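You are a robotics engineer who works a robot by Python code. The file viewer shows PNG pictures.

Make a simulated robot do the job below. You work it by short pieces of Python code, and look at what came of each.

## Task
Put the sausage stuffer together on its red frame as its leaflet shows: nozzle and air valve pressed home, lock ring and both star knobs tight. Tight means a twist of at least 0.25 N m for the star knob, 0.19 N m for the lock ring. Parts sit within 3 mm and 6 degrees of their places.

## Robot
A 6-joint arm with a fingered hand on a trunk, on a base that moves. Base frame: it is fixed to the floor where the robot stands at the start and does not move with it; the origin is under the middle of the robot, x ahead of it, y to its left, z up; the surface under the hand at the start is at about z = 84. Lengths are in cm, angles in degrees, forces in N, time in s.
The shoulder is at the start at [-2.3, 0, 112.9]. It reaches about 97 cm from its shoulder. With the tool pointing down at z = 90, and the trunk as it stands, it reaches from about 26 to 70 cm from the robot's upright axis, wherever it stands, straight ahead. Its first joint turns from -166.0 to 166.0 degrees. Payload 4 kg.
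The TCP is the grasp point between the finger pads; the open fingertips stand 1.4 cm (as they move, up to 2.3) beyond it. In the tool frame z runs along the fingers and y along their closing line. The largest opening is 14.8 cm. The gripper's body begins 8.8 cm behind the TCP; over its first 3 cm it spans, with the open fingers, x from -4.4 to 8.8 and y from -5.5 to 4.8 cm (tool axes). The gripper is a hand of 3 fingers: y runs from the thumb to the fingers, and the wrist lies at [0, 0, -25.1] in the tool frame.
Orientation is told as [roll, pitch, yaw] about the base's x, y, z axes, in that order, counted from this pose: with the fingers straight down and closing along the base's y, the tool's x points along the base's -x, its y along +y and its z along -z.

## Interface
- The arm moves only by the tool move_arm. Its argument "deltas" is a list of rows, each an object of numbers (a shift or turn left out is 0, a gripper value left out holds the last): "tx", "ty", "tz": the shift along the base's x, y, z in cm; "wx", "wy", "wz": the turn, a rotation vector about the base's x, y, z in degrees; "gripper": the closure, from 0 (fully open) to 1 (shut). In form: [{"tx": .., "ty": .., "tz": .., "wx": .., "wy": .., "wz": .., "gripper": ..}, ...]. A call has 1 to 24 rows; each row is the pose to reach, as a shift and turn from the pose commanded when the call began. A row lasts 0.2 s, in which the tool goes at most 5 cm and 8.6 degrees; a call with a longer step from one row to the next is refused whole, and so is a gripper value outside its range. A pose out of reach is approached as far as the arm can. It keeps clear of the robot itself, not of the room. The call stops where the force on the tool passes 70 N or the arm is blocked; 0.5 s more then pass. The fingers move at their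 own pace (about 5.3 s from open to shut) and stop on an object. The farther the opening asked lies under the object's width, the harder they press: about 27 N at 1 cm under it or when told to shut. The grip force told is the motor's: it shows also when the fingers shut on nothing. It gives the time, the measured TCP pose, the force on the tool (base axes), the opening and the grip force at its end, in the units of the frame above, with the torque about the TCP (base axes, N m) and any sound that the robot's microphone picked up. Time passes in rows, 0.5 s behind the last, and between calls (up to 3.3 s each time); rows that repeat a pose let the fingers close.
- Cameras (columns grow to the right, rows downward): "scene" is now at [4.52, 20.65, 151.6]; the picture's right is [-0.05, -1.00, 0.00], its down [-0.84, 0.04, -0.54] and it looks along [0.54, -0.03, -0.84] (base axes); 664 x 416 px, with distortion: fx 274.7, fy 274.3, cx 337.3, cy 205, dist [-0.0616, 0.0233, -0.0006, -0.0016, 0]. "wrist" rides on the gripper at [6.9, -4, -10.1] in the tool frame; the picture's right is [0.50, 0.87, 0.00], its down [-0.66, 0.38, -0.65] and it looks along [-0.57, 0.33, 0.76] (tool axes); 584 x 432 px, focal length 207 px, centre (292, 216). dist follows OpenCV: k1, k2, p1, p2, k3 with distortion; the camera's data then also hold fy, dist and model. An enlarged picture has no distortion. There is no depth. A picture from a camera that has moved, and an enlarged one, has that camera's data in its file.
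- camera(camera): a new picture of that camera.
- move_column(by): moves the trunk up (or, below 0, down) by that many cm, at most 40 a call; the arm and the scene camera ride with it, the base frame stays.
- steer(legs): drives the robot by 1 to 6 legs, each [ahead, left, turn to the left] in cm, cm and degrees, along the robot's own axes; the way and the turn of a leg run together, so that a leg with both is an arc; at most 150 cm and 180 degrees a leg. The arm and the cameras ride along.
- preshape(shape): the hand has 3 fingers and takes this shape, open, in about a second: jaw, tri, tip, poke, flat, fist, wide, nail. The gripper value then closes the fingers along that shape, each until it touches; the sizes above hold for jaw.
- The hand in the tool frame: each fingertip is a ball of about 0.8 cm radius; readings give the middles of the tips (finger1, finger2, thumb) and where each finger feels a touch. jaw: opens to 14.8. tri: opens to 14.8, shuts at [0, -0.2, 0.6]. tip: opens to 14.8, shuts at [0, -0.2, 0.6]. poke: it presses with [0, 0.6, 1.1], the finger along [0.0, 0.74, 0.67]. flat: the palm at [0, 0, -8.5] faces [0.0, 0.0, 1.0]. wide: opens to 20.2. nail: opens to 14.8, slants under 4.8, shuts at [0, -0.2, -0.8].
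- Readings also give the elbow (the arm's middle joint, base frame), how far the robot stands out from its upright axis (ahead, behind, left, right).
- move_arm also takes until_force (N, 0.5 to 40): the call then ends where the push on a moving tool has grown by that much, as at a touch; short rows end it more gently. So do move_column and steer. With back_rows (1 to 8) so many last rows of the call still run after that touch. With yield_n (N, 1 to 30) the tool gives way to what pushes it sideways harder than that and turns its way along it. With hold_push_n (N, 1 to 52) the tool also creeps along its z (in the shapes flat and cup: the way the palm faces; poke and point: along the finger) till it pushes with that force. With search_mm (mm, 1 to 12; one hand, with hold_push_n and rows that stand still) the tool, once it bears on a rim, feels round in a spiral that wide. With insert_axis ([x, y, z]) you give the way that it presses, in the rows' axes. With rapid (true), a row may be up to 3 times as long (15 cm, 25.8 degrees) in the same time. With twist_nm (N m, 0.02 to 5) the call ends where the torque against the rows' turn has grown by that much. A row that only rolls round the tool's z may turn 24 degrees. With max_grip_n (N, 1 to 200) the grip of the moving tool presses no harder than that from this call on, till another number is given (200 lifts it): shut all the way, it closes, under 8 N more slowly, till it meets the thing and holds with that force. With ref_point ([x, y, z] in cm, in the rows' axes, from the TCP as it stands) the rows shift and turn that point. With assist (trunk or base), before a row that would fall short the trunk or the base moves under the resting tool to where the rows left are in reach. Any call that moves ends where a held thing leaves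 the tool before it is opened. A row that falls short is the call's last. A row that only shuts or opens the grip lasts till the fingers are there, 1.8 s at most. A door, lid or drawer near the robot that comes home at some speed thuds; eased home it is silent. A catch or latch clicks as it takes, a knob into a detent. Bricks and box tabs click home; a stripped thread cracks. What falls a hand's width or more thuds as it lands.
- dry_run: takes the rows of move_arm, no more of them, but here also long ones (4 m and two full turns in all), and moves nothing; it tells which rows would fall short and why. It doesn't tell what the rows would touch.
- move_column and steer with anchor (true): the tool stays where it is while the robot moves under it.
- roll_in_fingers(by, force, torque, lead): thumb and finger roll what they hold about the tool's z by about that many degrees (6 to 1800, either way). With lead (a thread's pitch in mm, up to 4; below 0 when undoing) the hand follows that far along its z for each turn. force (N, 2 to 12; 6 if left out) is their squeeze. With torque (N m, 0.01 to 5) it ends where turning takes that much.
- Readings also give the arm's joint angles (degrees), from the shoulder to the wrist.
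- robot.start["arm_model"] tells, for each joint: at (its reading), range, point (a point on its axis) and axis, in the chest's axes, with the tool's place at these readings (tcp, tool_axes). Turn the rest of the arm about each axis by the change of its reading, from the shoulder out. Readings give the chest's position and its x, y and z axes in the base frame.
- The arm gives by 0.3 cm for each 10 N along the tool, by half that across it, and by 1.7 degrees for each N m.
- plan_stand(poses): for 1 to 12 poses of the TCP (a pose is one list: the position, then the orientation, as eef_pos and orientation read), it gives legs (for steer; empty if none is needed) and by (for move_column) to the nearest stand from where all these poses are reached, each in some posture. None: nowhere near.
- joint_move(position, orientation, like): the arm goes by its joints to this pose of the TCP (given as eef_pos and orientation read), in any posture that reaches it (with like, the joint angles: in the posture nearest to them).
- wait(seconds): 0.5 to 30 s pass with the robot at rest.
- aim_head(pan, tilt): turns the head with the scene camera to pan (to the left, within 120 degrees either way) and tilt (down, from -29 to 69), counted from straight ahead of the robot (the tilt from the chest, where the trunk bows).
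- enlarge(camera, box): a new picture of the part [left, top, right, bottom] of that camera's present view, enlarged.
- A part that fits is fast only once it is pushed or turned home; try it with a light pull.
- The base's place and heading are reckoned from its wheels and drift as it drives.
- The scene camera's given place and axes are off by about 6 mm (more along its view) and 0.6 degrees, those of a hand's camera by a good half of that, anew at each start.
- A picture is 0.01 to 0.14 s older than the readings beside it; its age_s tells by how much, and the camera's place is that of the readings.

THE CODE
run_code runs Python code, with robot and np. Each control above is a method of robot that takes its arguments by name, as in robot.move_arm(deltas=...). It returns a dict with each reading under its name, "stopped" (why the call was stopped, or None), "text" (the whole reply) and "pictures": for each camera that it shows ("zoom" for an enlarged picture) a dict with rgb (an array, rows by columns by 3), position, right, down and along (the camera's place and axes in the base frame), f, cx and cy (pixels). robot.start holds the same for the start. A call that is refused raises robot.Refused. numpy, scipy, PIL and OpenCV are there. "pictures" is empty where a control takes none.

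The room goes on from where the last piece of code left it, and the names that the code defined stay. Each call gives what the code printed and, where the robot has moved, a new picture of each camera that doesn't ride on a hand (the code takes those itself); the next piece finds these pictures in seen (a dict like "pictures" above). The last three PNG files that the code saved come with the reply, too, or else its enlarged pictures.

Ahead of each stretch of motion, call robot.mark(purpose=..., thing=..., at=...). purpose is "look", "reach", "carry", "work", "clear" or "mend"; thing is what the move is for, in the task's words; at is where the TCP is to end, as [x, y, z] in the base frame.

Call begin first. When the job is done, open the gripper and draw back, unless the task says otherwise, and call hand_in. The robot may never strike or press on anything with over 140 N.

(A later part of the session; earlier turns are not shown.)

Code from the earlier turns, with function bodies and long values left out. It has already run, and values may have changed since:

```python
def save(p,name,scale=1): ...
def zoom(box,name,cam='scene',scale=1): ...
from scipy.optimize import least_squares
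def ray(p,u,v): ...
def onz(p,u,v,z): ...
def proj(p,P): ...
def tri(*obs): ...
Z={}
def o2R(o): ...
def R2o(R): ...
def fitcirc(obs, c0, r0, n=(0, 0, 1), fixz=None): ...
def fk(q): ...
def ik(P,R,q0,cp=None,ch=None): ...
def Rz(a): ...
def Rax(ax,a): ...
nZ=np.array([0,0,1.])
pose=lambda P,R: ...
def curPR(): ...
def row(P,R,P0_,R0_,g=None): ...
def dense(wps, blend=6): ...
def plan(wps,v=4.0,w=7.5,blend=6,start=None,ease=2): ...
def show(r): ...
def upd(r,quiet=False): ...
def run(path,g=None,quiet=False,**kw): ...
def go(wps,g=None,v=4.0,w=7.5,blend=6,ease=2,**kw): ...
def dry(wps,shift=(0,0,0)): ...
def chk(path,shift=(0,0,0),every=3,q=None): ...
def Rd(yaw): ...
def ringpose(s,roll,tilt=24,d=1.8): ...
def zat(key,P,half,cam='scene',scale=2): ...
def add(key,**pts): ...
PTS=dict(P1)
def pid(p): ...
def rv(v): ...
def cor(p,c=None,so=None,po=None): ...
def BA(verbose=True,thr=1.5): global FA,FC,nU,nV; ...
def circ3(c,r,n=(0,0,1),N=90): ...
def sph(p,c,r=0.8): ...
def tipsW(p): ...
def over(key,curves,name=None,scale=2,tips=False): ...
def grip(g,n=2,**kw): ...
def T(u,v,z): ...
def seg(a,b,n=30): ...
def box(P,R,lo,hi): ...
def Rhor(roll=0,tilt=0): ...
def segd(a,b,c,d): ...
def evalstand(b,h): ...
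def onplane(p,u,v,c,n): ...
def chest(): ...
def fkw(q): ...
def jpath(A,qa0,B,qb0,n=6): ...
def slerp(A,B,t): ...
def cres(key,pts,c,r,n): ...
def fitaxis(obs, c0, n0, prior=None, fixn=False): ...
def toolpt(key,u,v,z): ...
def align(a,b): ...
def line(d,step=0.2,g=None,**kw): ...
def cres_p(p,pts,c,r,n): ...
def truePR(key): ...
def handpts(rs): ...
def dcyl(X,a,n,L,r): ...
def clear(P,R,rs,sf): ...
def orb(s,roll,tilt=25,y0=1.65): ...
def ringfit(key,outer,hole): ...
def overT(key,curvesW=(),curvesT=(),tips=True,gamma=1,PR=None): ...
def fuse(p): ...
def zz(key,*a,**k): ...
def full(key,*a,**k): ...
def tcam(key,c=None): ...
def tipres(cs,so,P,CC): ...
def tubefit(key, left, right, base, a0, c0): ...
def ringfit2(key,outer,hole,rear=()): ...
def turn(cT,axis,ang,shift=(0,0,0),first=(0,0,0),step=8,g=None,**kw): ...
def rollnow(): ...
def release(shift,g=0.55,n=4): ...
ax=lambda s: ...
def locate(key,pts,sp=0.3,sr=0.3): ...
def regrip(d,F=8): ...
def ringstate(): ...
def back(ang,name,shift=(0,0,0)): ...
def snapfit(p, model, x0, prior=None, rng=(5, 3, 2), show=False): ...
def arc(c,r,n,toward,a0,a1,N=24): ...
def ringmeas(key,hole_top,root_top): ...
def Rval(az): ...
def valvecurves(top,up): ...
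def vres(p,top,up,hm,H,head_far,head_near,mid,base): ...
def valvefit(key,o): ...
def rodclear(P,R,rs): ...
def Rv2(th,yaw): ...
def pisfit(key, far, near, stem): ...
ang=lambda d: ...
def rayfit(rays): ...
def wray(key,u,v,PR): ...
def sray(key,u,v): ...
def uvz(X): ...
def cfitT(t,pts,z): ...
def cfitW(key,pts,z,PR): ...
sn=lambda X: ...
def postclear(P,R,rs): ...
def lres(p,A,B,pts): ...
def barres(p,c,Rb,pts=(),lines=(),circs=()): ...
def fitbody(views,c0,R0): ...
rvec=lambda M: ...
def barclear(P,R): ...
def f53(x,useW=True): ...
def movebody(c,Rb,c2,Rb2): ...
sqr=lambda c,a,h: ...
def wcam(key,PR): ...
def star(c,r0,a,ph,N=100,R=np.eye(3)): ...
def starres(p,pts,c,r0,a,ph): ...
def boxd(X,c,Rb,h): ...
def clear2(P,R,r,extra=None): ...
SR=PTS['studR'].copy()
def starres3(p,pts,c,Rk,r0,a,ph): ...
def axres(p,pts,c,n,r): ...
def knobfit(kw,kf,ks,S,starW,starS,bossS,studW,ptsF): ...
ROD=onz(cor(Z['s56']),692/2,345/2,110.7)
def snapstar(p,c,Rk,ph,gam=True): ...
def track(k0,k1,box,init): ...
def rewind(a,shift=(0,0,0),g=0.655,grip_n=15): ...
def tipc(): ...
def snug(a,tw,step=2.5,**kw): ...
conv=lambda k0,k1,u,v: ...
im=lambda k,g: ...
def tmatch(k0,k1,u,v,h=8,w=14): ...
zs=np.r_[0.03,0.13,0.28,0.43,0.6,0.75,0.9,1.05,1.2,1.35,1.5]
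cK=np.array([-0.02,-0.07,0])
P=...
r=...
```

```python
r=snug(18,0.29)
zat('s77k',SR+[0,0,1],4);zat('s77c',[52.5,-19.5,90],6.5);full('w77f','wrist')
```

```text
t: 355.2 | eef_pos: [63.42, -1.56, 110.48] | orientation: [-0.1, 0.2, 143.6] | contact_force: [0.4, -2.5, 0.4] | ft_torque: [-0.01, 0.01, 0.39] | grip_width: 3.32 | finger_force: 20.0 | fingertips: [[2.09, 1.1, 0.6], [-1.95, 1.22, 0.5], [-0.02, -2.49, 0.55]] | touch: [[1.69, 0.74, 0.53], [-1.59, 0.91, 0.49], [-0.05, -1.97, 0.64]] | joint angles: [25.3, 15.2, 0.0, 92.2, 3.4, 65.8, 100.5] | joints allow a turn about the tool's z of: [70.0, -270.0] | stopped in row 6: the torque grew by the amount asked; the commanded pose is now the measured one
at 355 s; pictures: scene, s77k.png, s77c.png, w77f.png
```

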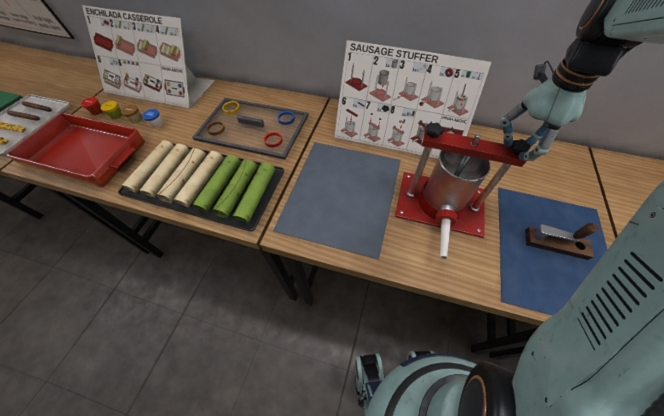

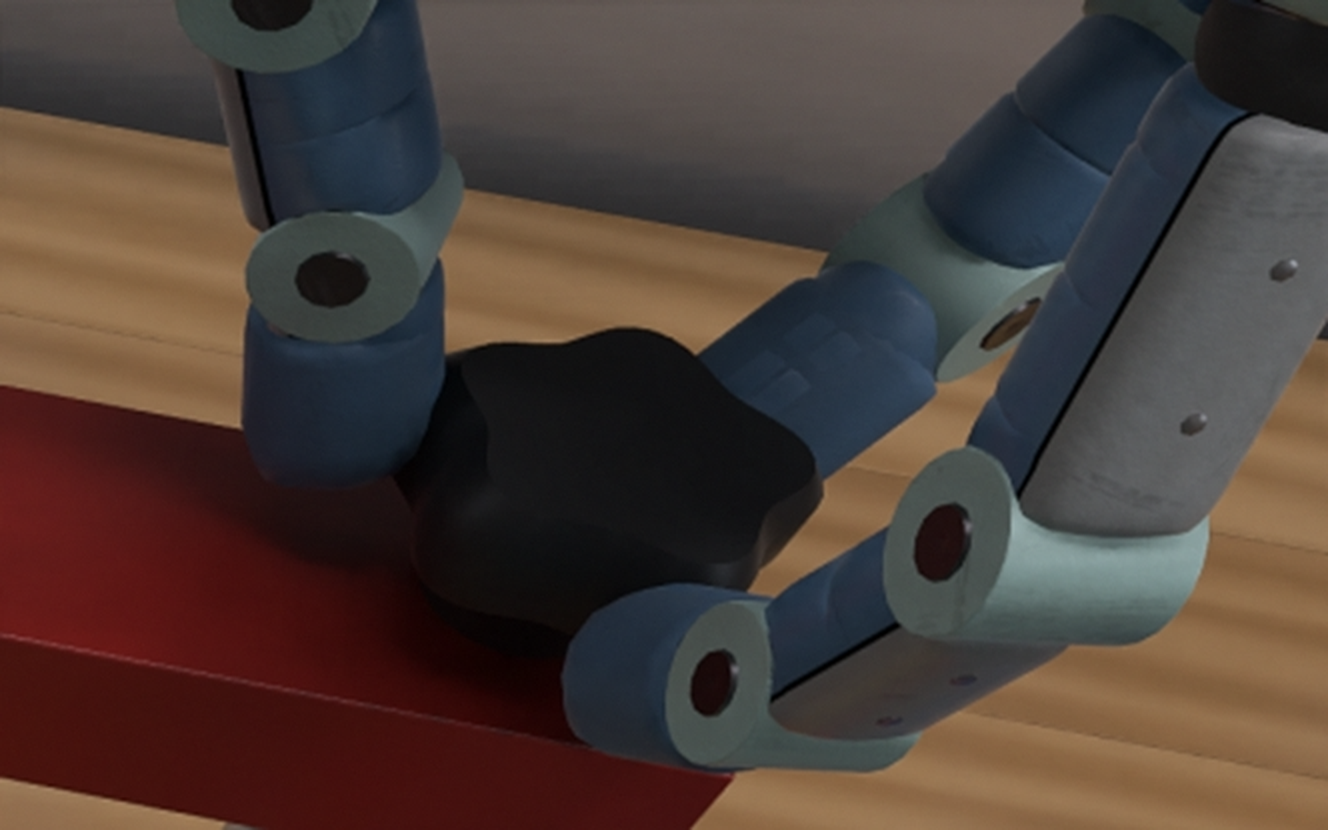

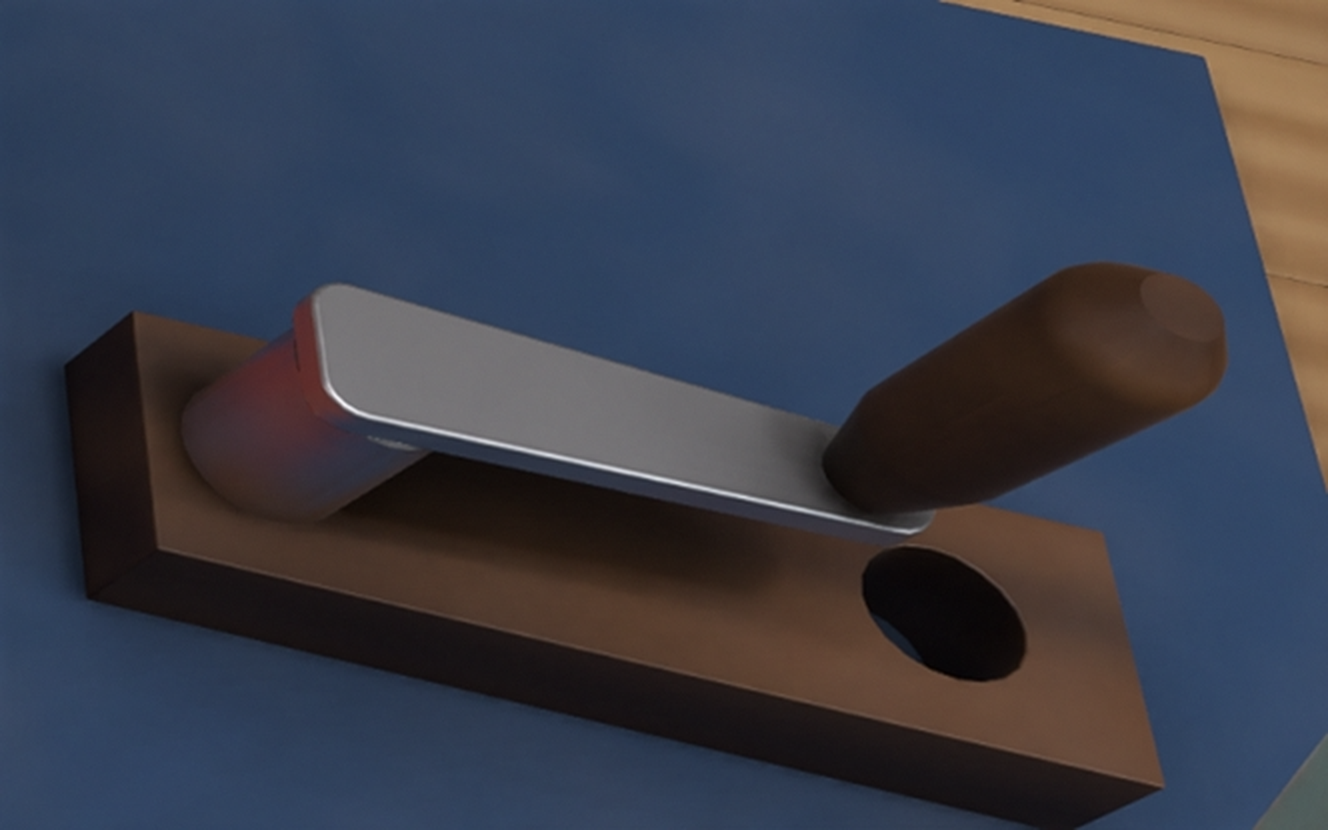

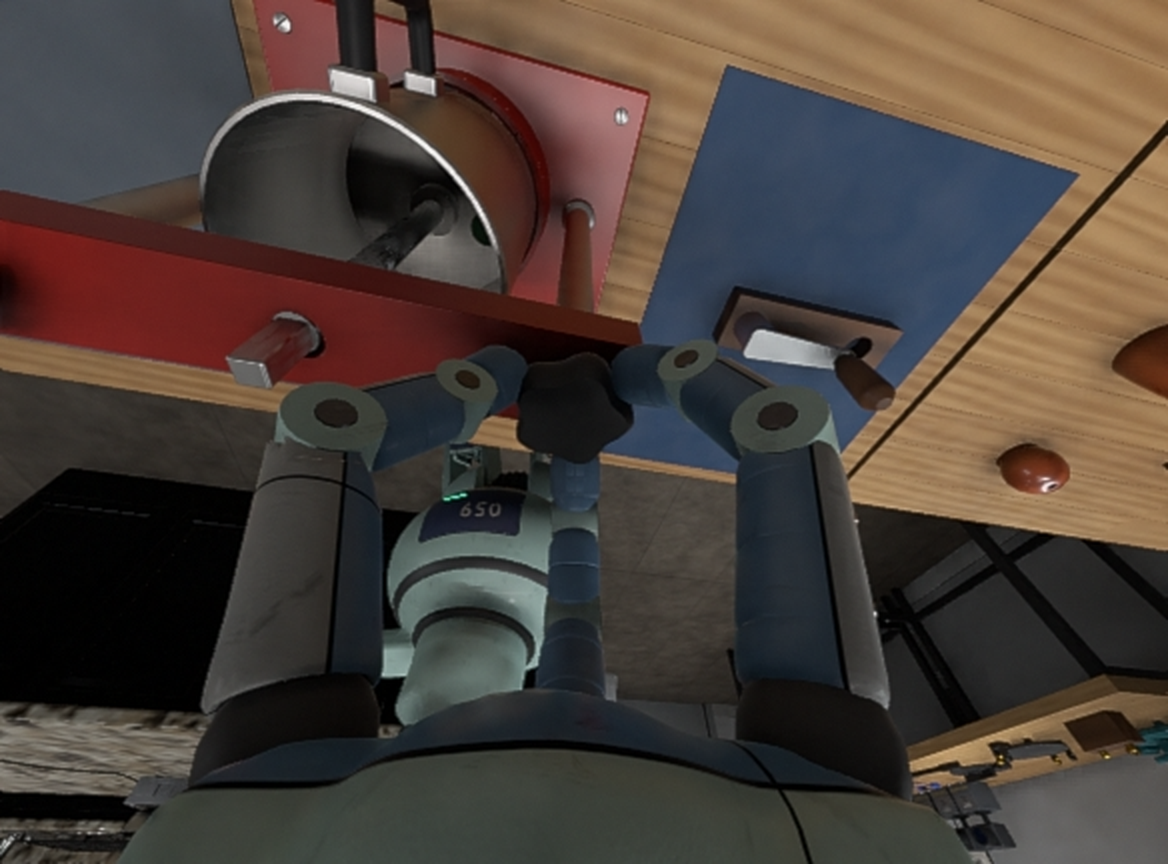

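```python
zz('w77c',[350,135,455,212],'wrist');zz('w77q',[105,145,175,200],'wrist')
PR77=locate('w77f',[('w77f','screwBL',(282,23)),('w77f','screwBR',(621,116)),('w77f','matR_BL',(727,65)),('w77f','matR_BR',(1079,174))]);print(PR77[0],R2o(PR77[1]))
```

```text
locate [ 0.284 -0.01   0.018 -0.139 -0.094 -0.073] [ 0.2 -0.3  0.3  0.4 -0.6 -0.5  0.2  0.2]
[ 63.704  -1.57  110.498] [ -0.044   0.358 143.528]
at 355 s; pictures: w77c.png, w77q.png
```

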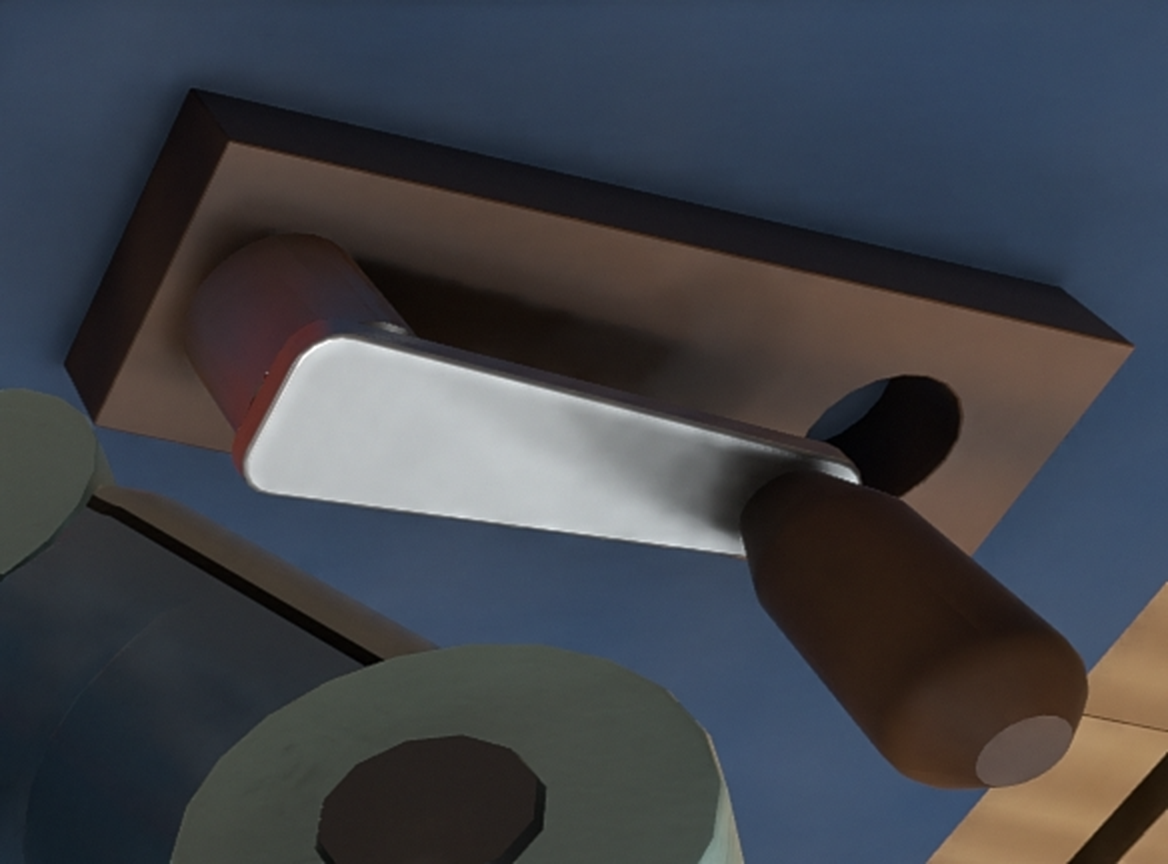

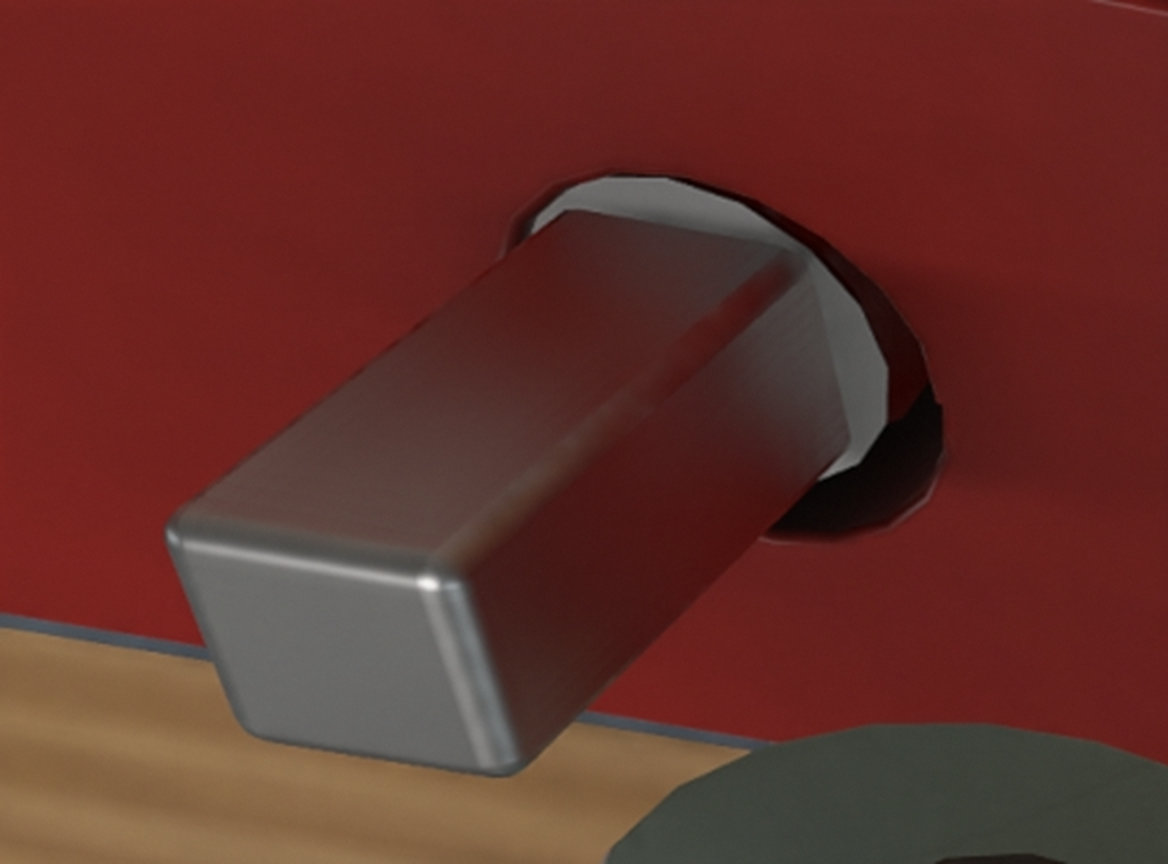

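```python
def crankres(p,c,Rc,D,top=None,hubarc=(),hubsil=(),hansil=(),sil=(),hi=(),endhi=(),bot=()):
    # crank axes: x to the handle, z up; D = hub r, arm top, thickness, half width at hub, at handle, end x, handle x, handle top, handle r
    rh,zt,th,w0,w1,xe,xh,zh,rg=D;W=lambda *x:c+Rc@np.array(x,float);r=[];k=p['f']/((c-p['position'])@p['along'])
    if top is not None: r.append(proj(p,W(xh,0,zh))[0]-np.array(top)/2)
    if len(hubarc): r.append(cres_p(p,hubarc,c,rh,Rc[:,2]))
    if len(hubsil): r.append(axres(p,hubsil,c,Rc[:,2],rh)*k)
    if len(hansil): r.append(axres(p,hansil,W(xh,0,0),Rc[:,2],rg)*k)
    for s,pts in sil: r.append(lres(p,W(0,s*(w0-.04),zt-.04),W(xh,s*(w1-.04),zt-.04),pts))
    for s,pts in hi: r.append(lres(p,W(0,s*(w0-.09),zt-.01),W(xh,s*(w1-.09),zt-.01),pts))
    for s,pts in bot: r.append(lres(p,W(0,s*(w0-.04),zt-th+.04),W(xh,s*(w1-.04),zt-th+.04),pts))
    if len(endhi): r.append(lres(p,W(xe+.09,-1,zt-.01),W(xe+.09,1,zt-.01),endhi))
    return np.concatenate(r)
pw=wcam('w77c',PR77);ps=cor(Z['s77c'])
# crank +y points to the back (away from the robot)
oCW=dict(top=(1024,751),hubarc=[(186,330),(200,285),(240,247),(295,233),(335,243)],hubsil=[(195,368),(232,425),(360,268),(405,325)],hansil=[(880,750),(1050,622)],sil=[(-1,[(270,495),(740,556)])],hi=[(1,[(360,337),(820,461)])],endhi=[(295,362),(248,455)],bot=[(1,[(420,335),(800,436)])])
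oCS=dict(top=(1181,307),hubarc=[(182,425),(192,465),(235,505),(295,521),(325,517)],hubsil=[(200,388),(285,333),(340,508),(425,455)],hansil=[(1050,275),(1185,410)],sil=[(1,[(360,288),(830,424)])],hi=[(-1,[(370,418),(890,531)])],endhi=[(315,310),(327,380)],bot=[(-1,[(440,453),(880,545)])])
f=lambda x:np.r_[crankres(pw,x[:3],rv([x[4],x[5],0])@Rz(x[3]),x[6:],**oCW),crankres(ps,x[:3],rv([x[4],x[5],0])@Rz(x[3]),x[6:],**oCS)]
s=least_squares(f,[53.8,-15.6,86.2,252,0,0,1.3,3.3,.6,1.4,.9,-1.3,8,9.5,1.2]);xc=s.x;print(np.round(s.fun,1));print(xc);DC=xc[6:];CH=xc[:3];RC=rv([xc[4],xc[5],0])@Rz(xc[3])
for a,b in (((230,141),(133,312)),((1135,348),(1103,532)),((95,424),(157,548))): print(rayfit([ray(pw,a[0]/2,a[1]/2),ray(ps,b[0]/2,b[1]/2)]))
```

```text
[ 0.4 -0.  -0.9  0.3  0.8 -0.3 -0.1 -0.2  0.2  0.2 -0.8 -0.5  0.3  0.1 -0.4  0.2  1.4 -0.5 -0.5 -1.1 -0.1 -0.2  0.3 -0.6  0.8  0.1 -1.2  0.5  0.9 -0.3  0.5
  0.4  0.2  0.1  0.2 -0.5 -0.1  1.6 -0.1 -0.6 -0.1  1.3]
[ 53.61  -15.711  86.348 251.403   2.119  -0.732   1.385   3.592   0.571   1.377   0.972  -1.421   7.392   9.82    1.273]
(array([ 56.544, -14.682,  86.26 ]), [0.0, 0.0])
(array([ 51.493, -29.771,  86.314]), [0.006, 0.006])
(array([ 51.879, -13.107,  86.27 ]), [0.003, 0.003])
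at 355 s; pictures: none, as the robot has not moved
```

```python
P,R=curPR();RG=rv([xc[4],xc[5],0])@Rd(xc[3]-90);PG=CH+RC@[0,0,2.2]+[-0.2,0,0]
wps=[(P+[0,0,4.0],R),(np.r_[PG[:2],113.5],slerp(R,RG,.6)),(PG+RC@[0,0,4.2],RG)]
path=plan(wps,v=3.6,w=7,blend=4);chk(path,every=4)
PTS['crankh']=CH+RC@[DC[6],0,DC[7]]
cl=np.array([clear2(*x,3.6) for x in path]);print(cl.T)
if cl[2:].min()>1.4:
    robot.mark(purpose='clear',thing='star knob',at=[float(P[0]),float(P[1]),114.5])
    r=upd(robot.move_arm(deltas=[{'gripper':0.62}]))
    if r['grip_width']>5:
        robot.mark(purpose='reach',thing='crank',at=[float(v) for v in PG])
        r=run(plan(wps,v=3.6,w=7,blend=4))
        zat('s78',T(0,0,108.5),8.5);full('w78f','wrist');zz('w78',[215,115,435,280],'wrist')
```

```text
0 [ 63.4  -1.6 111.9] [ 25.  14.   0.  91.   3.  68. 101.] 0.0
   4 [ 56.5 -11.3 113.8] [41. 13.  0. 91.  6. 70. 77.] 0.0
   8 [ 53.4 -15.9 103.4] [46. 21.  0. 99.  8. 56. 62.] 0.0
   12 [ 53.3 -15.9  92.7] [ 46.  30.   0. 103.  11.  43.  56.] 0.0
[[12.4 14.3 17.5 20.6 23.9 27.  28.2 27.9 27.9 28.  28.  28.1 28.1]
 [ 2.1  2.9  3.   4.6  7.3 10.  11.  10.2 10.2 10.   9.9  9.8  9.8]
 [ 3.8  6.   8.8 11.9 15.2 18.3 19.4 19.1 19.1 19.2 19.2 19.1 19.1]
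 [ 7.7  9.9 10.9 12.5 14.7 17.  17.  15.6 14.6 13.9 13.8 13.9 13.7]
 [25.7 26.  23.7 21.3 19.2 17.3 14.1 10.8  7.7  5.2  4.1  4.   4. ]
 [ 2.2  4.4  4.5  5.   7.1  9.5  9.9  9.   8.5  8.7  8.6  8.6  8.8]]
t: 357.0 | eef_pos: [63.44, -1.57, 110.4] | orientation: [0.1, 0.1, 142.9] | contact_force: [0.2, 0.5, 0.7] | mean force: [0.25, -0.57, 0.09] | ft_torque: [0.01, 0.02, 0.01] | grip_width: 5.69 | finger_force: 0.0 | fingertips: [[3.25, 1.82, 0.62], [-3.18, 1.81, 0.55], [0.02, -3.62, 0.56]] | joint angles: [25.4, 15.3, 0.0, 92.2, 3.4, 65.7, 101.2] | joints allow a turn about the tool's z of: [70.0, -270.0]
t: 360.1 | eef_pos: [53.22, -15.98, 92.87] | orientation: [-2.4, 0.3, 161.2] | contact_force: [-0.9, 0.3, 0.3] | ft_torque: [-0.02, 0.0, 0.01] | grip_width: 5.69 | finger_force: 0.0 | fingertips: [[3.25, 1.82, 0.62], [-3.18, 1.81, 0.55], [0.02, -3.62, 0.56]] | joint angles: [45.8, 30.1, 0.0, 103.3, 11.2, 42.8, 55.4] | joints allow a turn about the tool's z of: [110.0, -220.0]
at 360 s; pictures: scene, s78.png, w78f.png, w78.png
```

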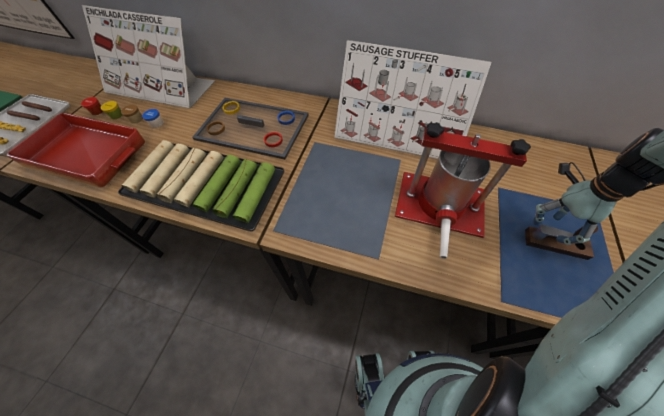

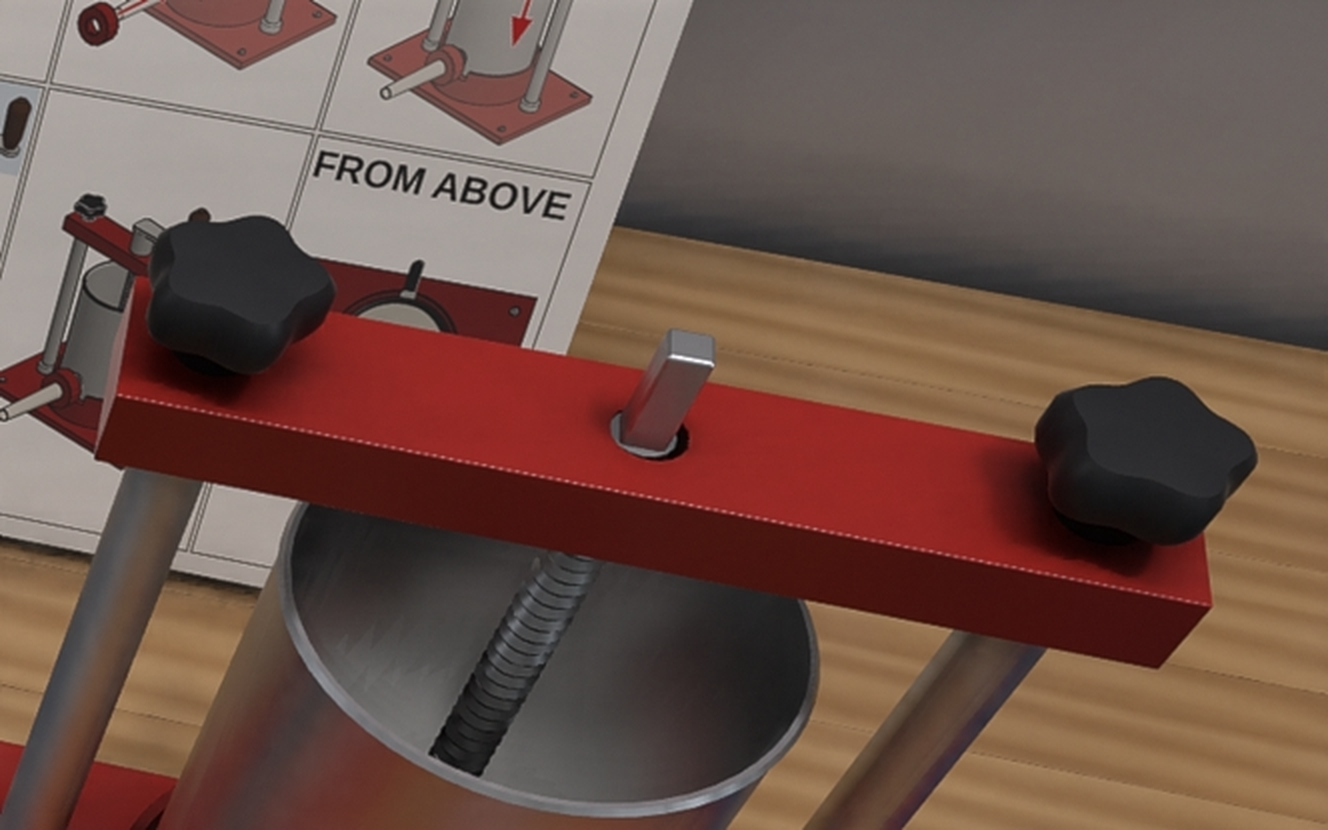

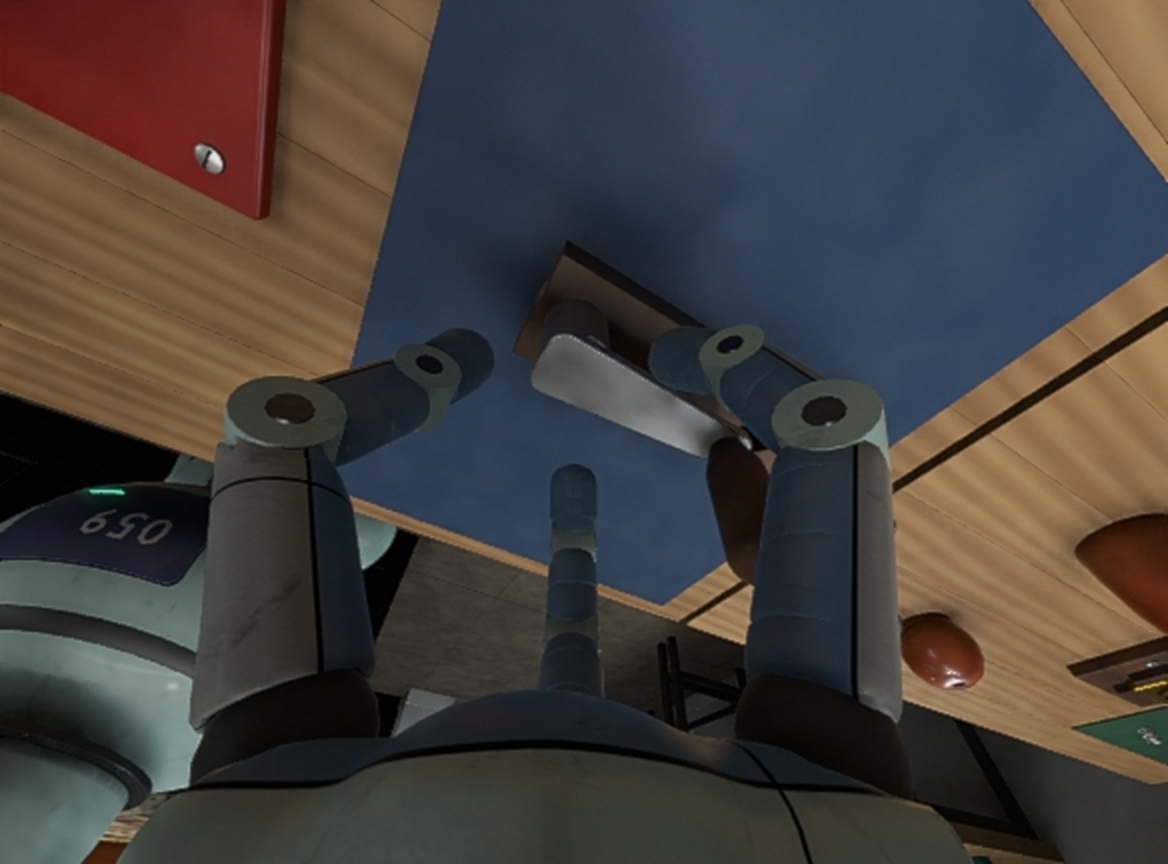

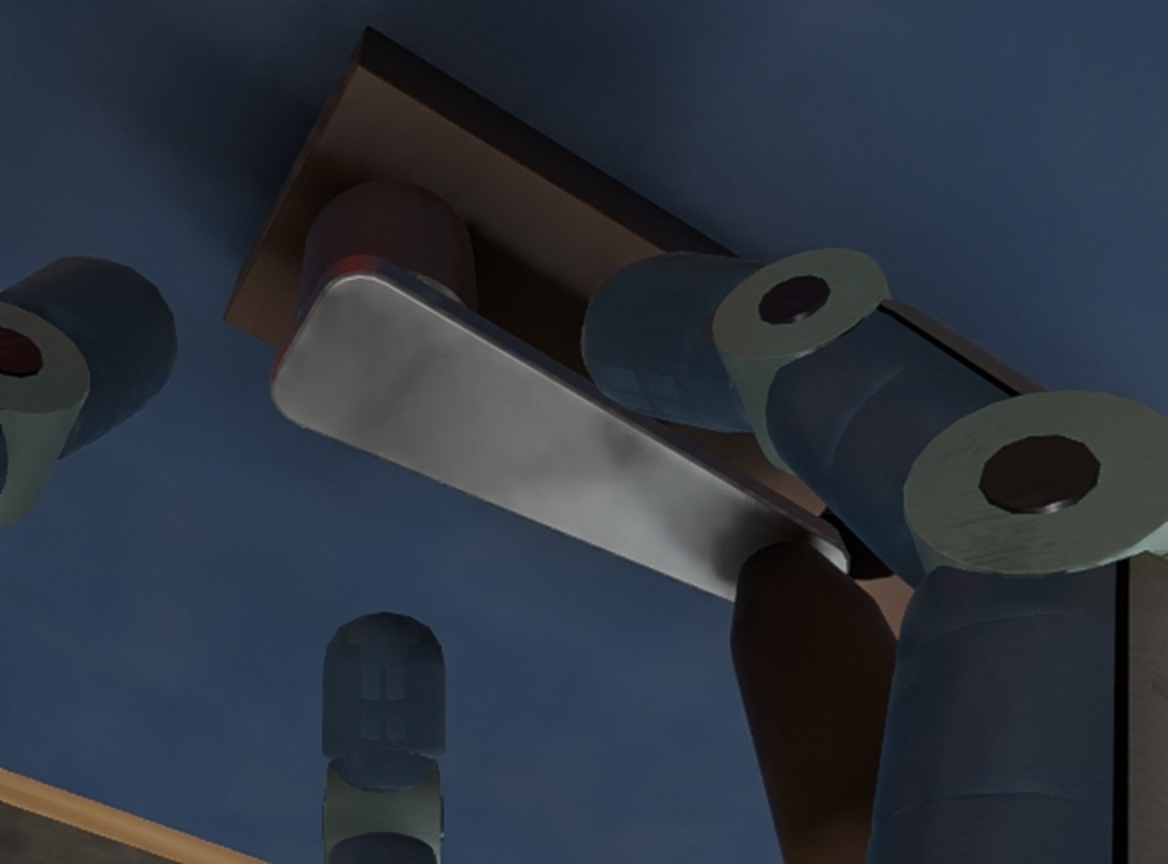

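```python
PTS['bk1']=np.array([56.544,-14.682,86.26]);PTS['bk2']=np.array([51.879,-13.107,86.27])
PR78=locate('w78f',[('w78f','screwFR',(209,158)),('w78','bk1',(358,65)),('w78','bk2',(223,318))]);print(PR78[0],R2o(PR78[1]))
oC2=dict(hubarc=[(308,235),(335,196),(385,179),(435,194),(468,230)],hubsil=[(300,290),(476,295)],hansil=[(750,730),(778,850)],sil=[(-1,[(305,429),(730,601)])],hi=[(1,[(390,282),(825,541)])],endhi=[(322,298),(281,370)],bot=[(1,[(480,317),(815,516)])])
p2=wcam('w78',PR78)
f=lambda x:np.concatenate([crankres(p_,x[:3],rv([x[4],x[5],0])@Rz(x[3]),x[6:],**o) for p_,o in ((pw,oCW),(ps,oCS),(p2,oC2))])
s=least_squares(f,xc);xc=s.x;print(np.round(s.fun,1));print(xc);DC=xc[6:];CH=xc[:3];RC=rv([xc[4],xc[5],0])@Rz(xc[3])
h=PR78[1].T@(CH+RC@[0,0,2.25]-PR78[0]);print('grip point in tool',h,'arm dir',PR78[1].T@RC[:,0],'axis',np.degrees(PR78[1].T@RC[:,2])[:2])
```

```text
locate [ 0.491  0.045 -0.039  0.05  -0.008  0.166] [-0.1  0.4  0.1 -0.3 -0.1  0.1]
[ 53.711 -15.935  92.831] [ -2.45    0.292 161.365]
[ 0.7 -0.3 -0.8  0.4  0.7 -0.4 -0.3  0.   0.3  0.  -0.8  0.5  0.5  0.1  0.   0.   1.8 -0.7 -0.3 -1.5 -0.5  0.1  0.7 -0.5  0.7 -0.  -1.3  0.3  1.1 -0.1  0.3
  0.2  1.1  0.3 -0.1 -0.3 -0.4  1.8 -0.   0.  -0.4  1.   0.   0.3  0.2 -0.3  0.8 -0.9  0.3 -2.6  0.3  0.8 -0.4  0.1 -0.1  1.2 -0.4  0.3  0.9]
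[ 53.608 -15.72   86.337 251.541   2.039  -0.815   1.385   3.594   0.552   1.375   0.971  -1.408   7.411   9.807   1.253]
grip point in tool [-0.192  0.097  4.244] arm dir [ 0.003  1.    -0.004] axis [ 0.171 -0.257]
at 360 s; pictures: none, as the robot has not moved
```

```python
P,R=curPR()
r=go([(P+R@[-0.04,-0.03,4.25],R)],v=1.3,ease=2)
r=grip(1.0,2,max_grip_n=20)
zz('w79',[215,135,435,300],'wrist');zat('s79c',[52.5,-19.5,90],6.5)
```

```text
t: 361.5 | eef_pos: [53.37, -15.81, 88.73] | orientation: [-2.5, 0.4, 161.3] | contact_force: [0.2, -0.5, -0.3] | ft_torque: [0.01, 0.02, -0.02] | grip_width: 5.69 | finger_force: 0.0 | fingertips: [[3.25, 1.82, 0.62], [-3.18, 1.81, 0.55], [0.02, -3.62, 0.56]] | joint angles: [45.1, 34.5, 0.0, 104.0, 12.4, 37.7, 54.5] | joints allow a turn about the tool's z of: [110.0, -220.0]
t: 363.6 | eef_pos: [53.4, -15.83, 88.71] | orientation: [-2.5, 0.4, 161.3] | contact_force: [1.3, -1.0, 0.4] | mean force: [0.26, -0.37, 0.03] | ft_torque: [-0.02, 0.03, -0.04] | grip_width: 2.39 | finger_force: 14.2 | fingertips: [[1.66, 1.0, 0.61], [-1.69, 0.95, 0.46], [-0.07, -1.92, 0.5]] | touch: [[1.24, 0.67, 0.57], [-1.29, 0.76, 0.55], [-0.11, -1.42, 0.49]] | joint angles: [45.1, 34.5, 0.0, 104.1, 12.4, 37.6, 54.5] | joints allow a turn about the tool's z of: [110.0, -220.0]
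at 364 s; pictures: scene, w79.png, s79c.png
```

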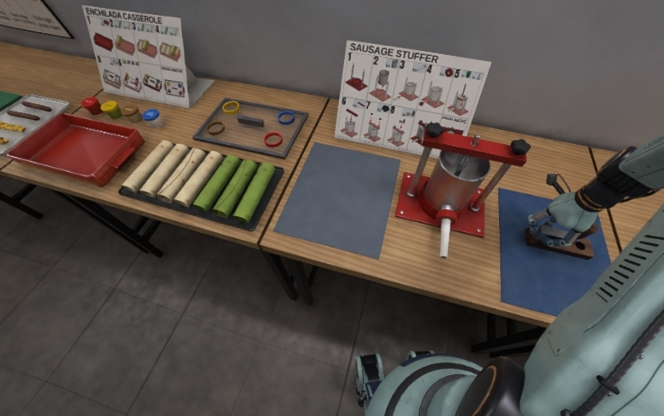

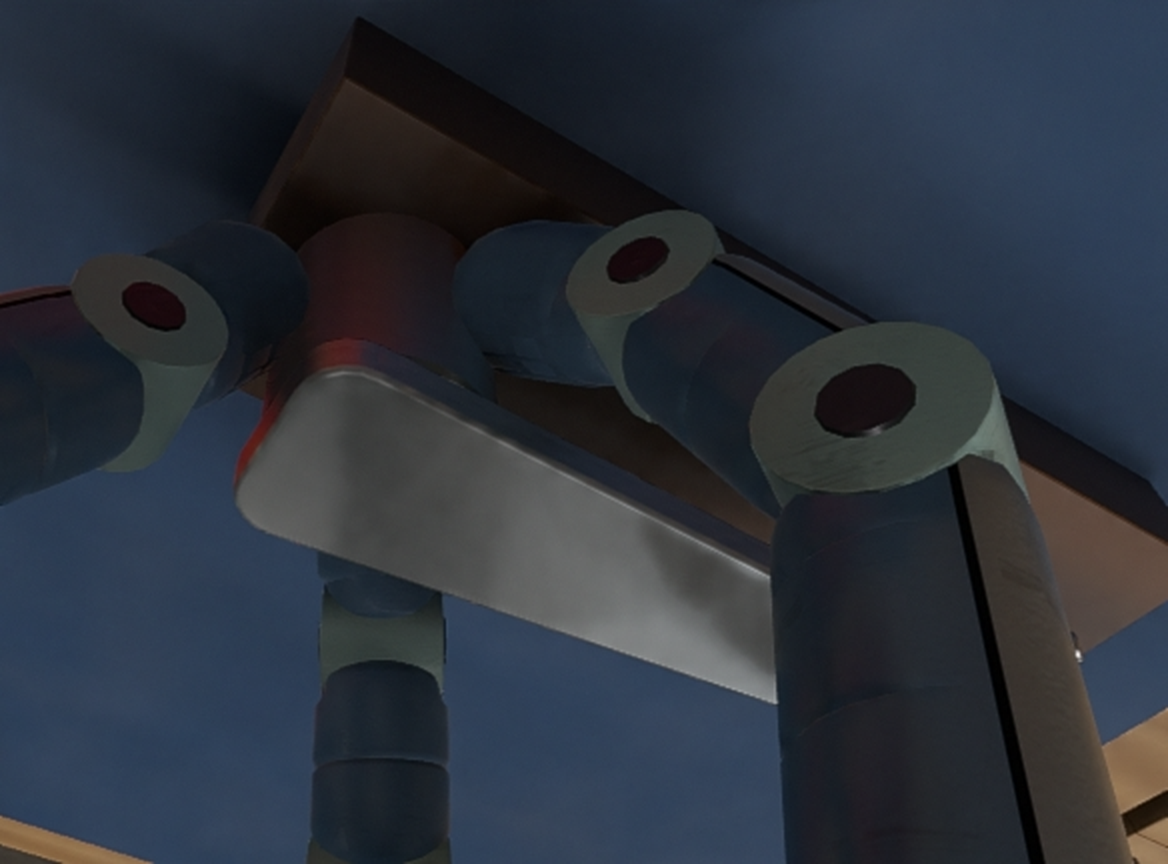

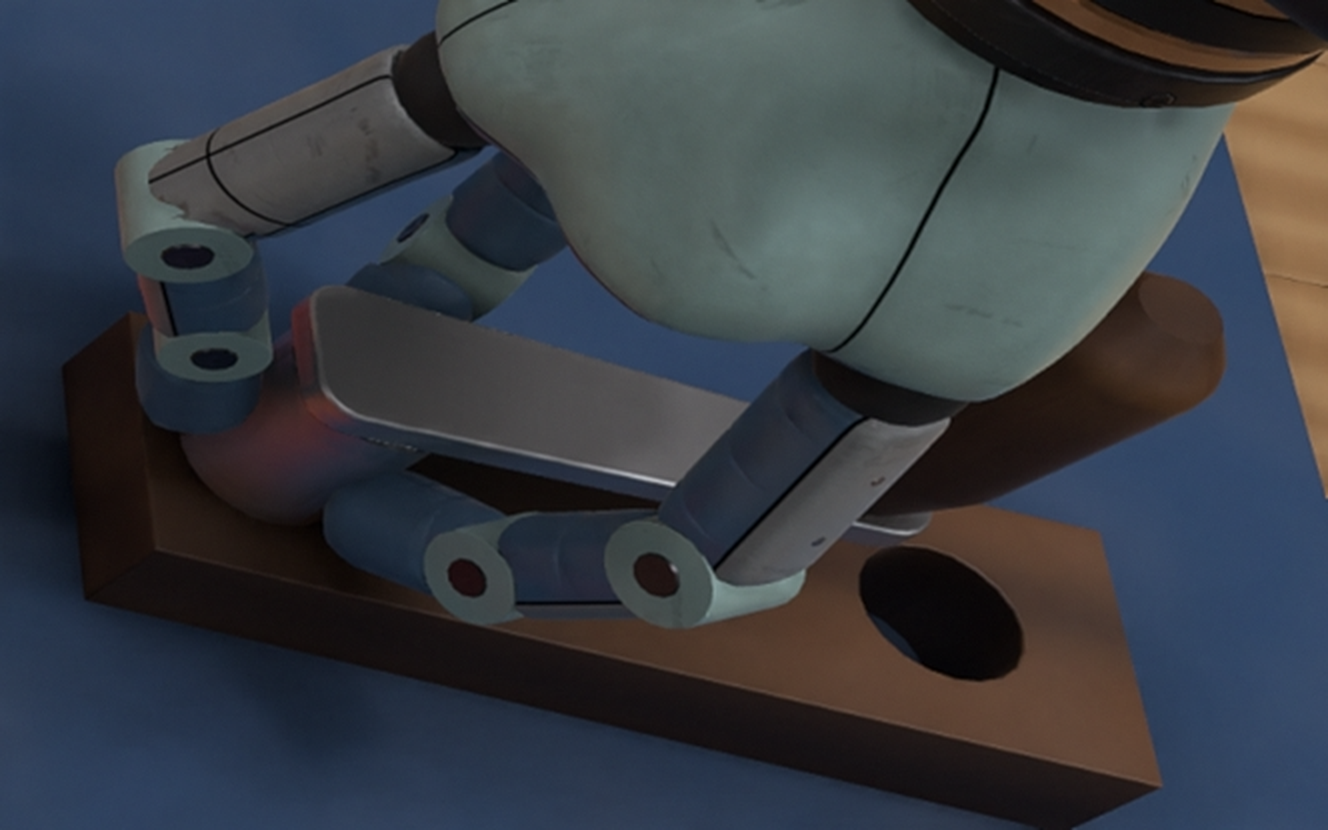

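```python
P,R=curPR();R1=Rz(251.9)@RC.T@R;print(R2o(R1))
Pe=np.r_[ROD[:2]+[-0.25,0.0],110.7+2.3+1.0]
robot.mark(purpose='carry',thing='crank',at=[float(Pe[0]),float(Pe[1]),110.6])
rows=[row(P+[0.01,0.04,z],slerp(R,R1,min(1,(i+1)/2)),P,R) for i,z in enumerate((0.2,0.6,1.1,1.6,2.1,2.6,3.1,3.6))]
r=upd(robot.move_arm(deltas=rows,until_force=7))
zat('s80c',[52.5,-19.5,91],6.5);zz('w80',[215,100,435,300],'wrist')
wps=[(P+[0,0,9],R1),(np.array([55.5,-12.0,116]),R1),(Pe+[-1,-1.5,2.0],R1),(Pe,R1)]
path=plan(wps,v=3.3,w=7,blend=4,ease=3);q=chk(path,every=5)
cl=np.array([clear2(*x,2.0,[0,0,1.0,1.7]) for x in path]);print(cl.T)
```

```text
[ -0.307   0.282 161.672]
t: 365.6 | eef_pos: [53.37, -15.66, 92.16] | orientation: [-0.3, 0.1, 161.7] | contact_force: [-0.4, -1.1, -0.6] | ft_torque: [0.08, -0.01, -0.02] | grip_width: 2.4 | finger_force: 19.9 | fingertips: [[1.51, 0.93, 0.59], [-1.69, 0.95, 0.46], [0.03, -1.79, 0.48]] | touch: [[1.14, 0.7, 0.51], [-1.26, 0.68, 0.53], [-0.06, -1.36, 0.46]] | joint angles: [44.4, 30.2, 0.0, 104.4, 8.4, 40.4, 58.3] | joints allow a turn about the tool's z of: [110.0, -230.0]
   0 [ 53.4 -15.7  93.1] [ 44.  29.   0. 104.   8.  42.  58.] 0.0
   5 [ 54.5 -13.9 107.2] [43. 17.  0. 98.  6. 60. 63.] 0.0
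   10 [ 59.5  -4.9 116. ] [32. 10.  0. 91.  4. 73. 76.] 0.0
   15 [ 66.1   6.7 114.6] [15. 13.  0. 88.  2. 72. 93.] 0.0
   16 [ 66.4   7.2 114. ] [14. 13.  0. 88.  2. 71. 94.] 0.0
[[27.4 27.4 27.3 26.8 26.5 26.2 25.9 25.7 24.4 21.7 18.8 16.  13.2 10.5  8.4  6.9  6.1]
 [ 9.1  9.2  9.   8.7  8.9  8.7  9.   9.6  9.1  7.2  5.1  3.7  3.7  4.9  6.3  6.8  7.1]
 [18.4 18.5 18.3 17.9 17.5 17.4 17.1 17.2 16.2 13.6 10.7  8.2  6.   3.9  2.3  1.2  0.6]
 [13.1 13.4 14.  13.7 13.8 14.5 15.4 16.5 16.6 14.8 12.8 11.4 10.6 10.5 10.   9.1  8.5]
 [ 4.1  4.3  4.9  6.4  8.9 11.7 14.7 17.7 20.8 23.  25.1 27.5 30.  32.6 34.3 34.9 35. ]
 [ 8.1  7.9  7.8  7.8  7.5  7.4  8.2  9.   9.   7.2  5.5  5.   5.   5.   4.5  3.6  3. ]]
at 366 s; pictures: scene, s80c.png, w80.png
```

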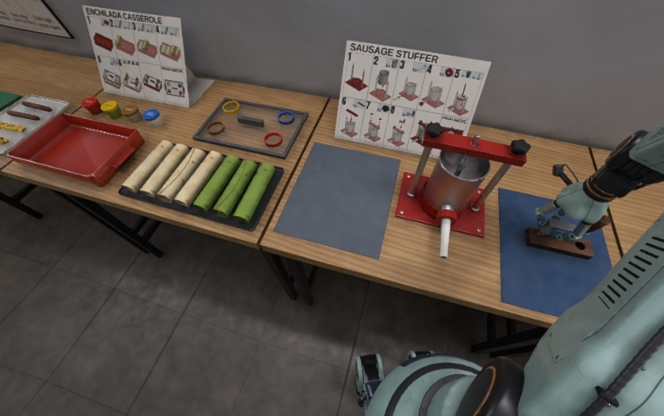

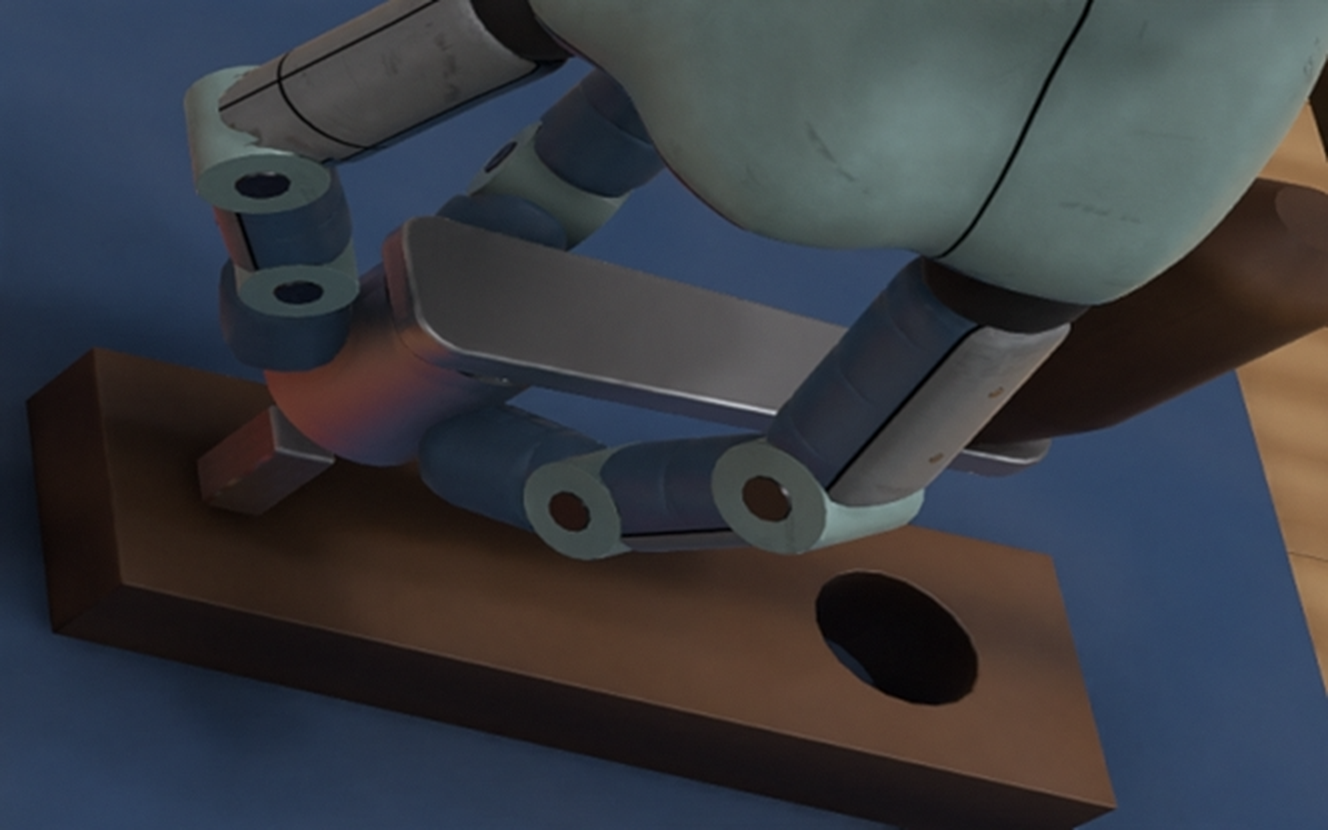

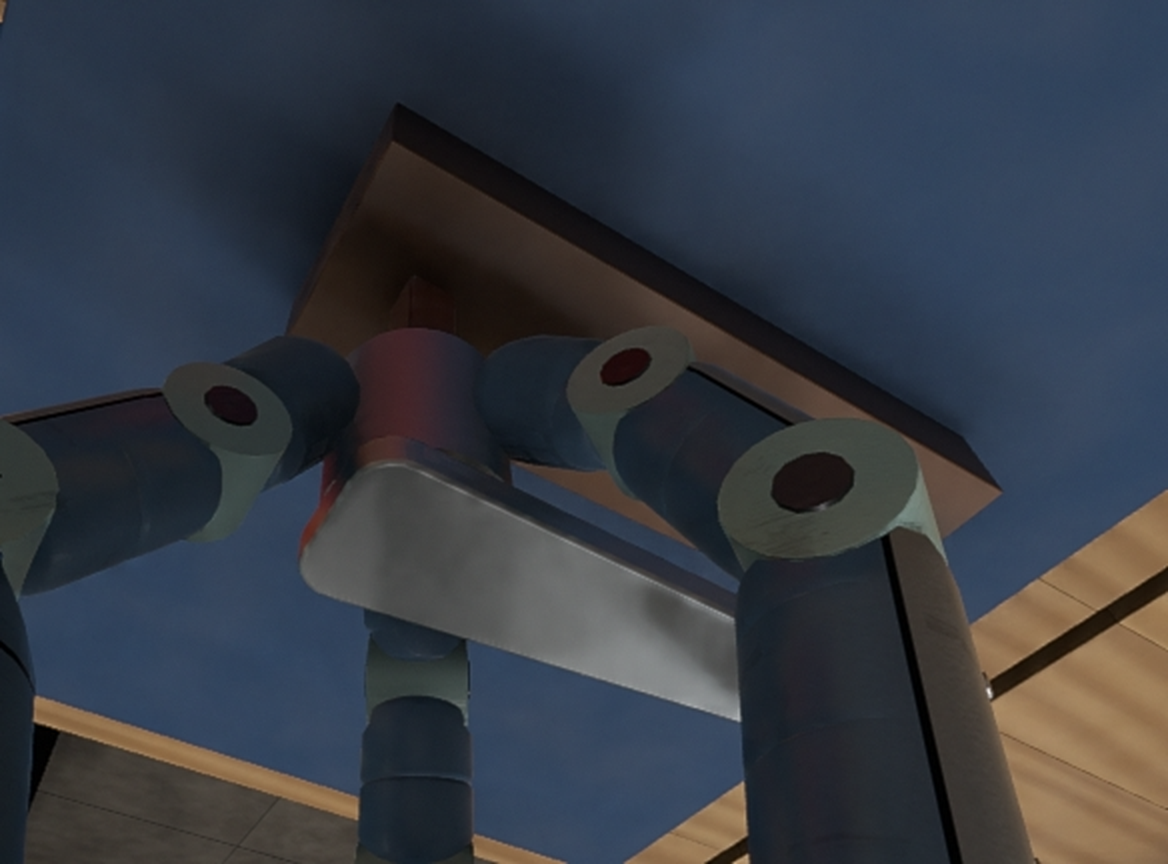

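```python
r=run(path)
full('w81f','wrist');zz('w81',[215,120,435,290],'wrist');zat('s81c',T(0,-3,114.5),6.5)
```

```text
t: 369.4 | eef_pos: [66.53, 7.11, 114.05] | orientation: [0.0, 0.0, 161.8] | contact_force: [-0.3, -0.5, -1.3] | ft_torque: [0.06, -0.01, 0.0] | grip_width: 2.4 | finger_force: 19.6 | fingertips: [[1.51, 0.93, 0.59], [-1.69, 0.95, 0.46], [0.03, -1.79, 0.48]] | touch: [[1.05, 0.67, 0.59], [-1.29, 0.67, 0.47], [-0.05, -1.38, 0.57]] | joint angles: [14.4, 13.8, 0.0, 87.7, 1.9, 71.4, 94.0] | joints allow a turn about the tool's z of: [70.0, -260.0]
at 369 s; pictures: scene, w81f.png, w81.png, s81c.png
```

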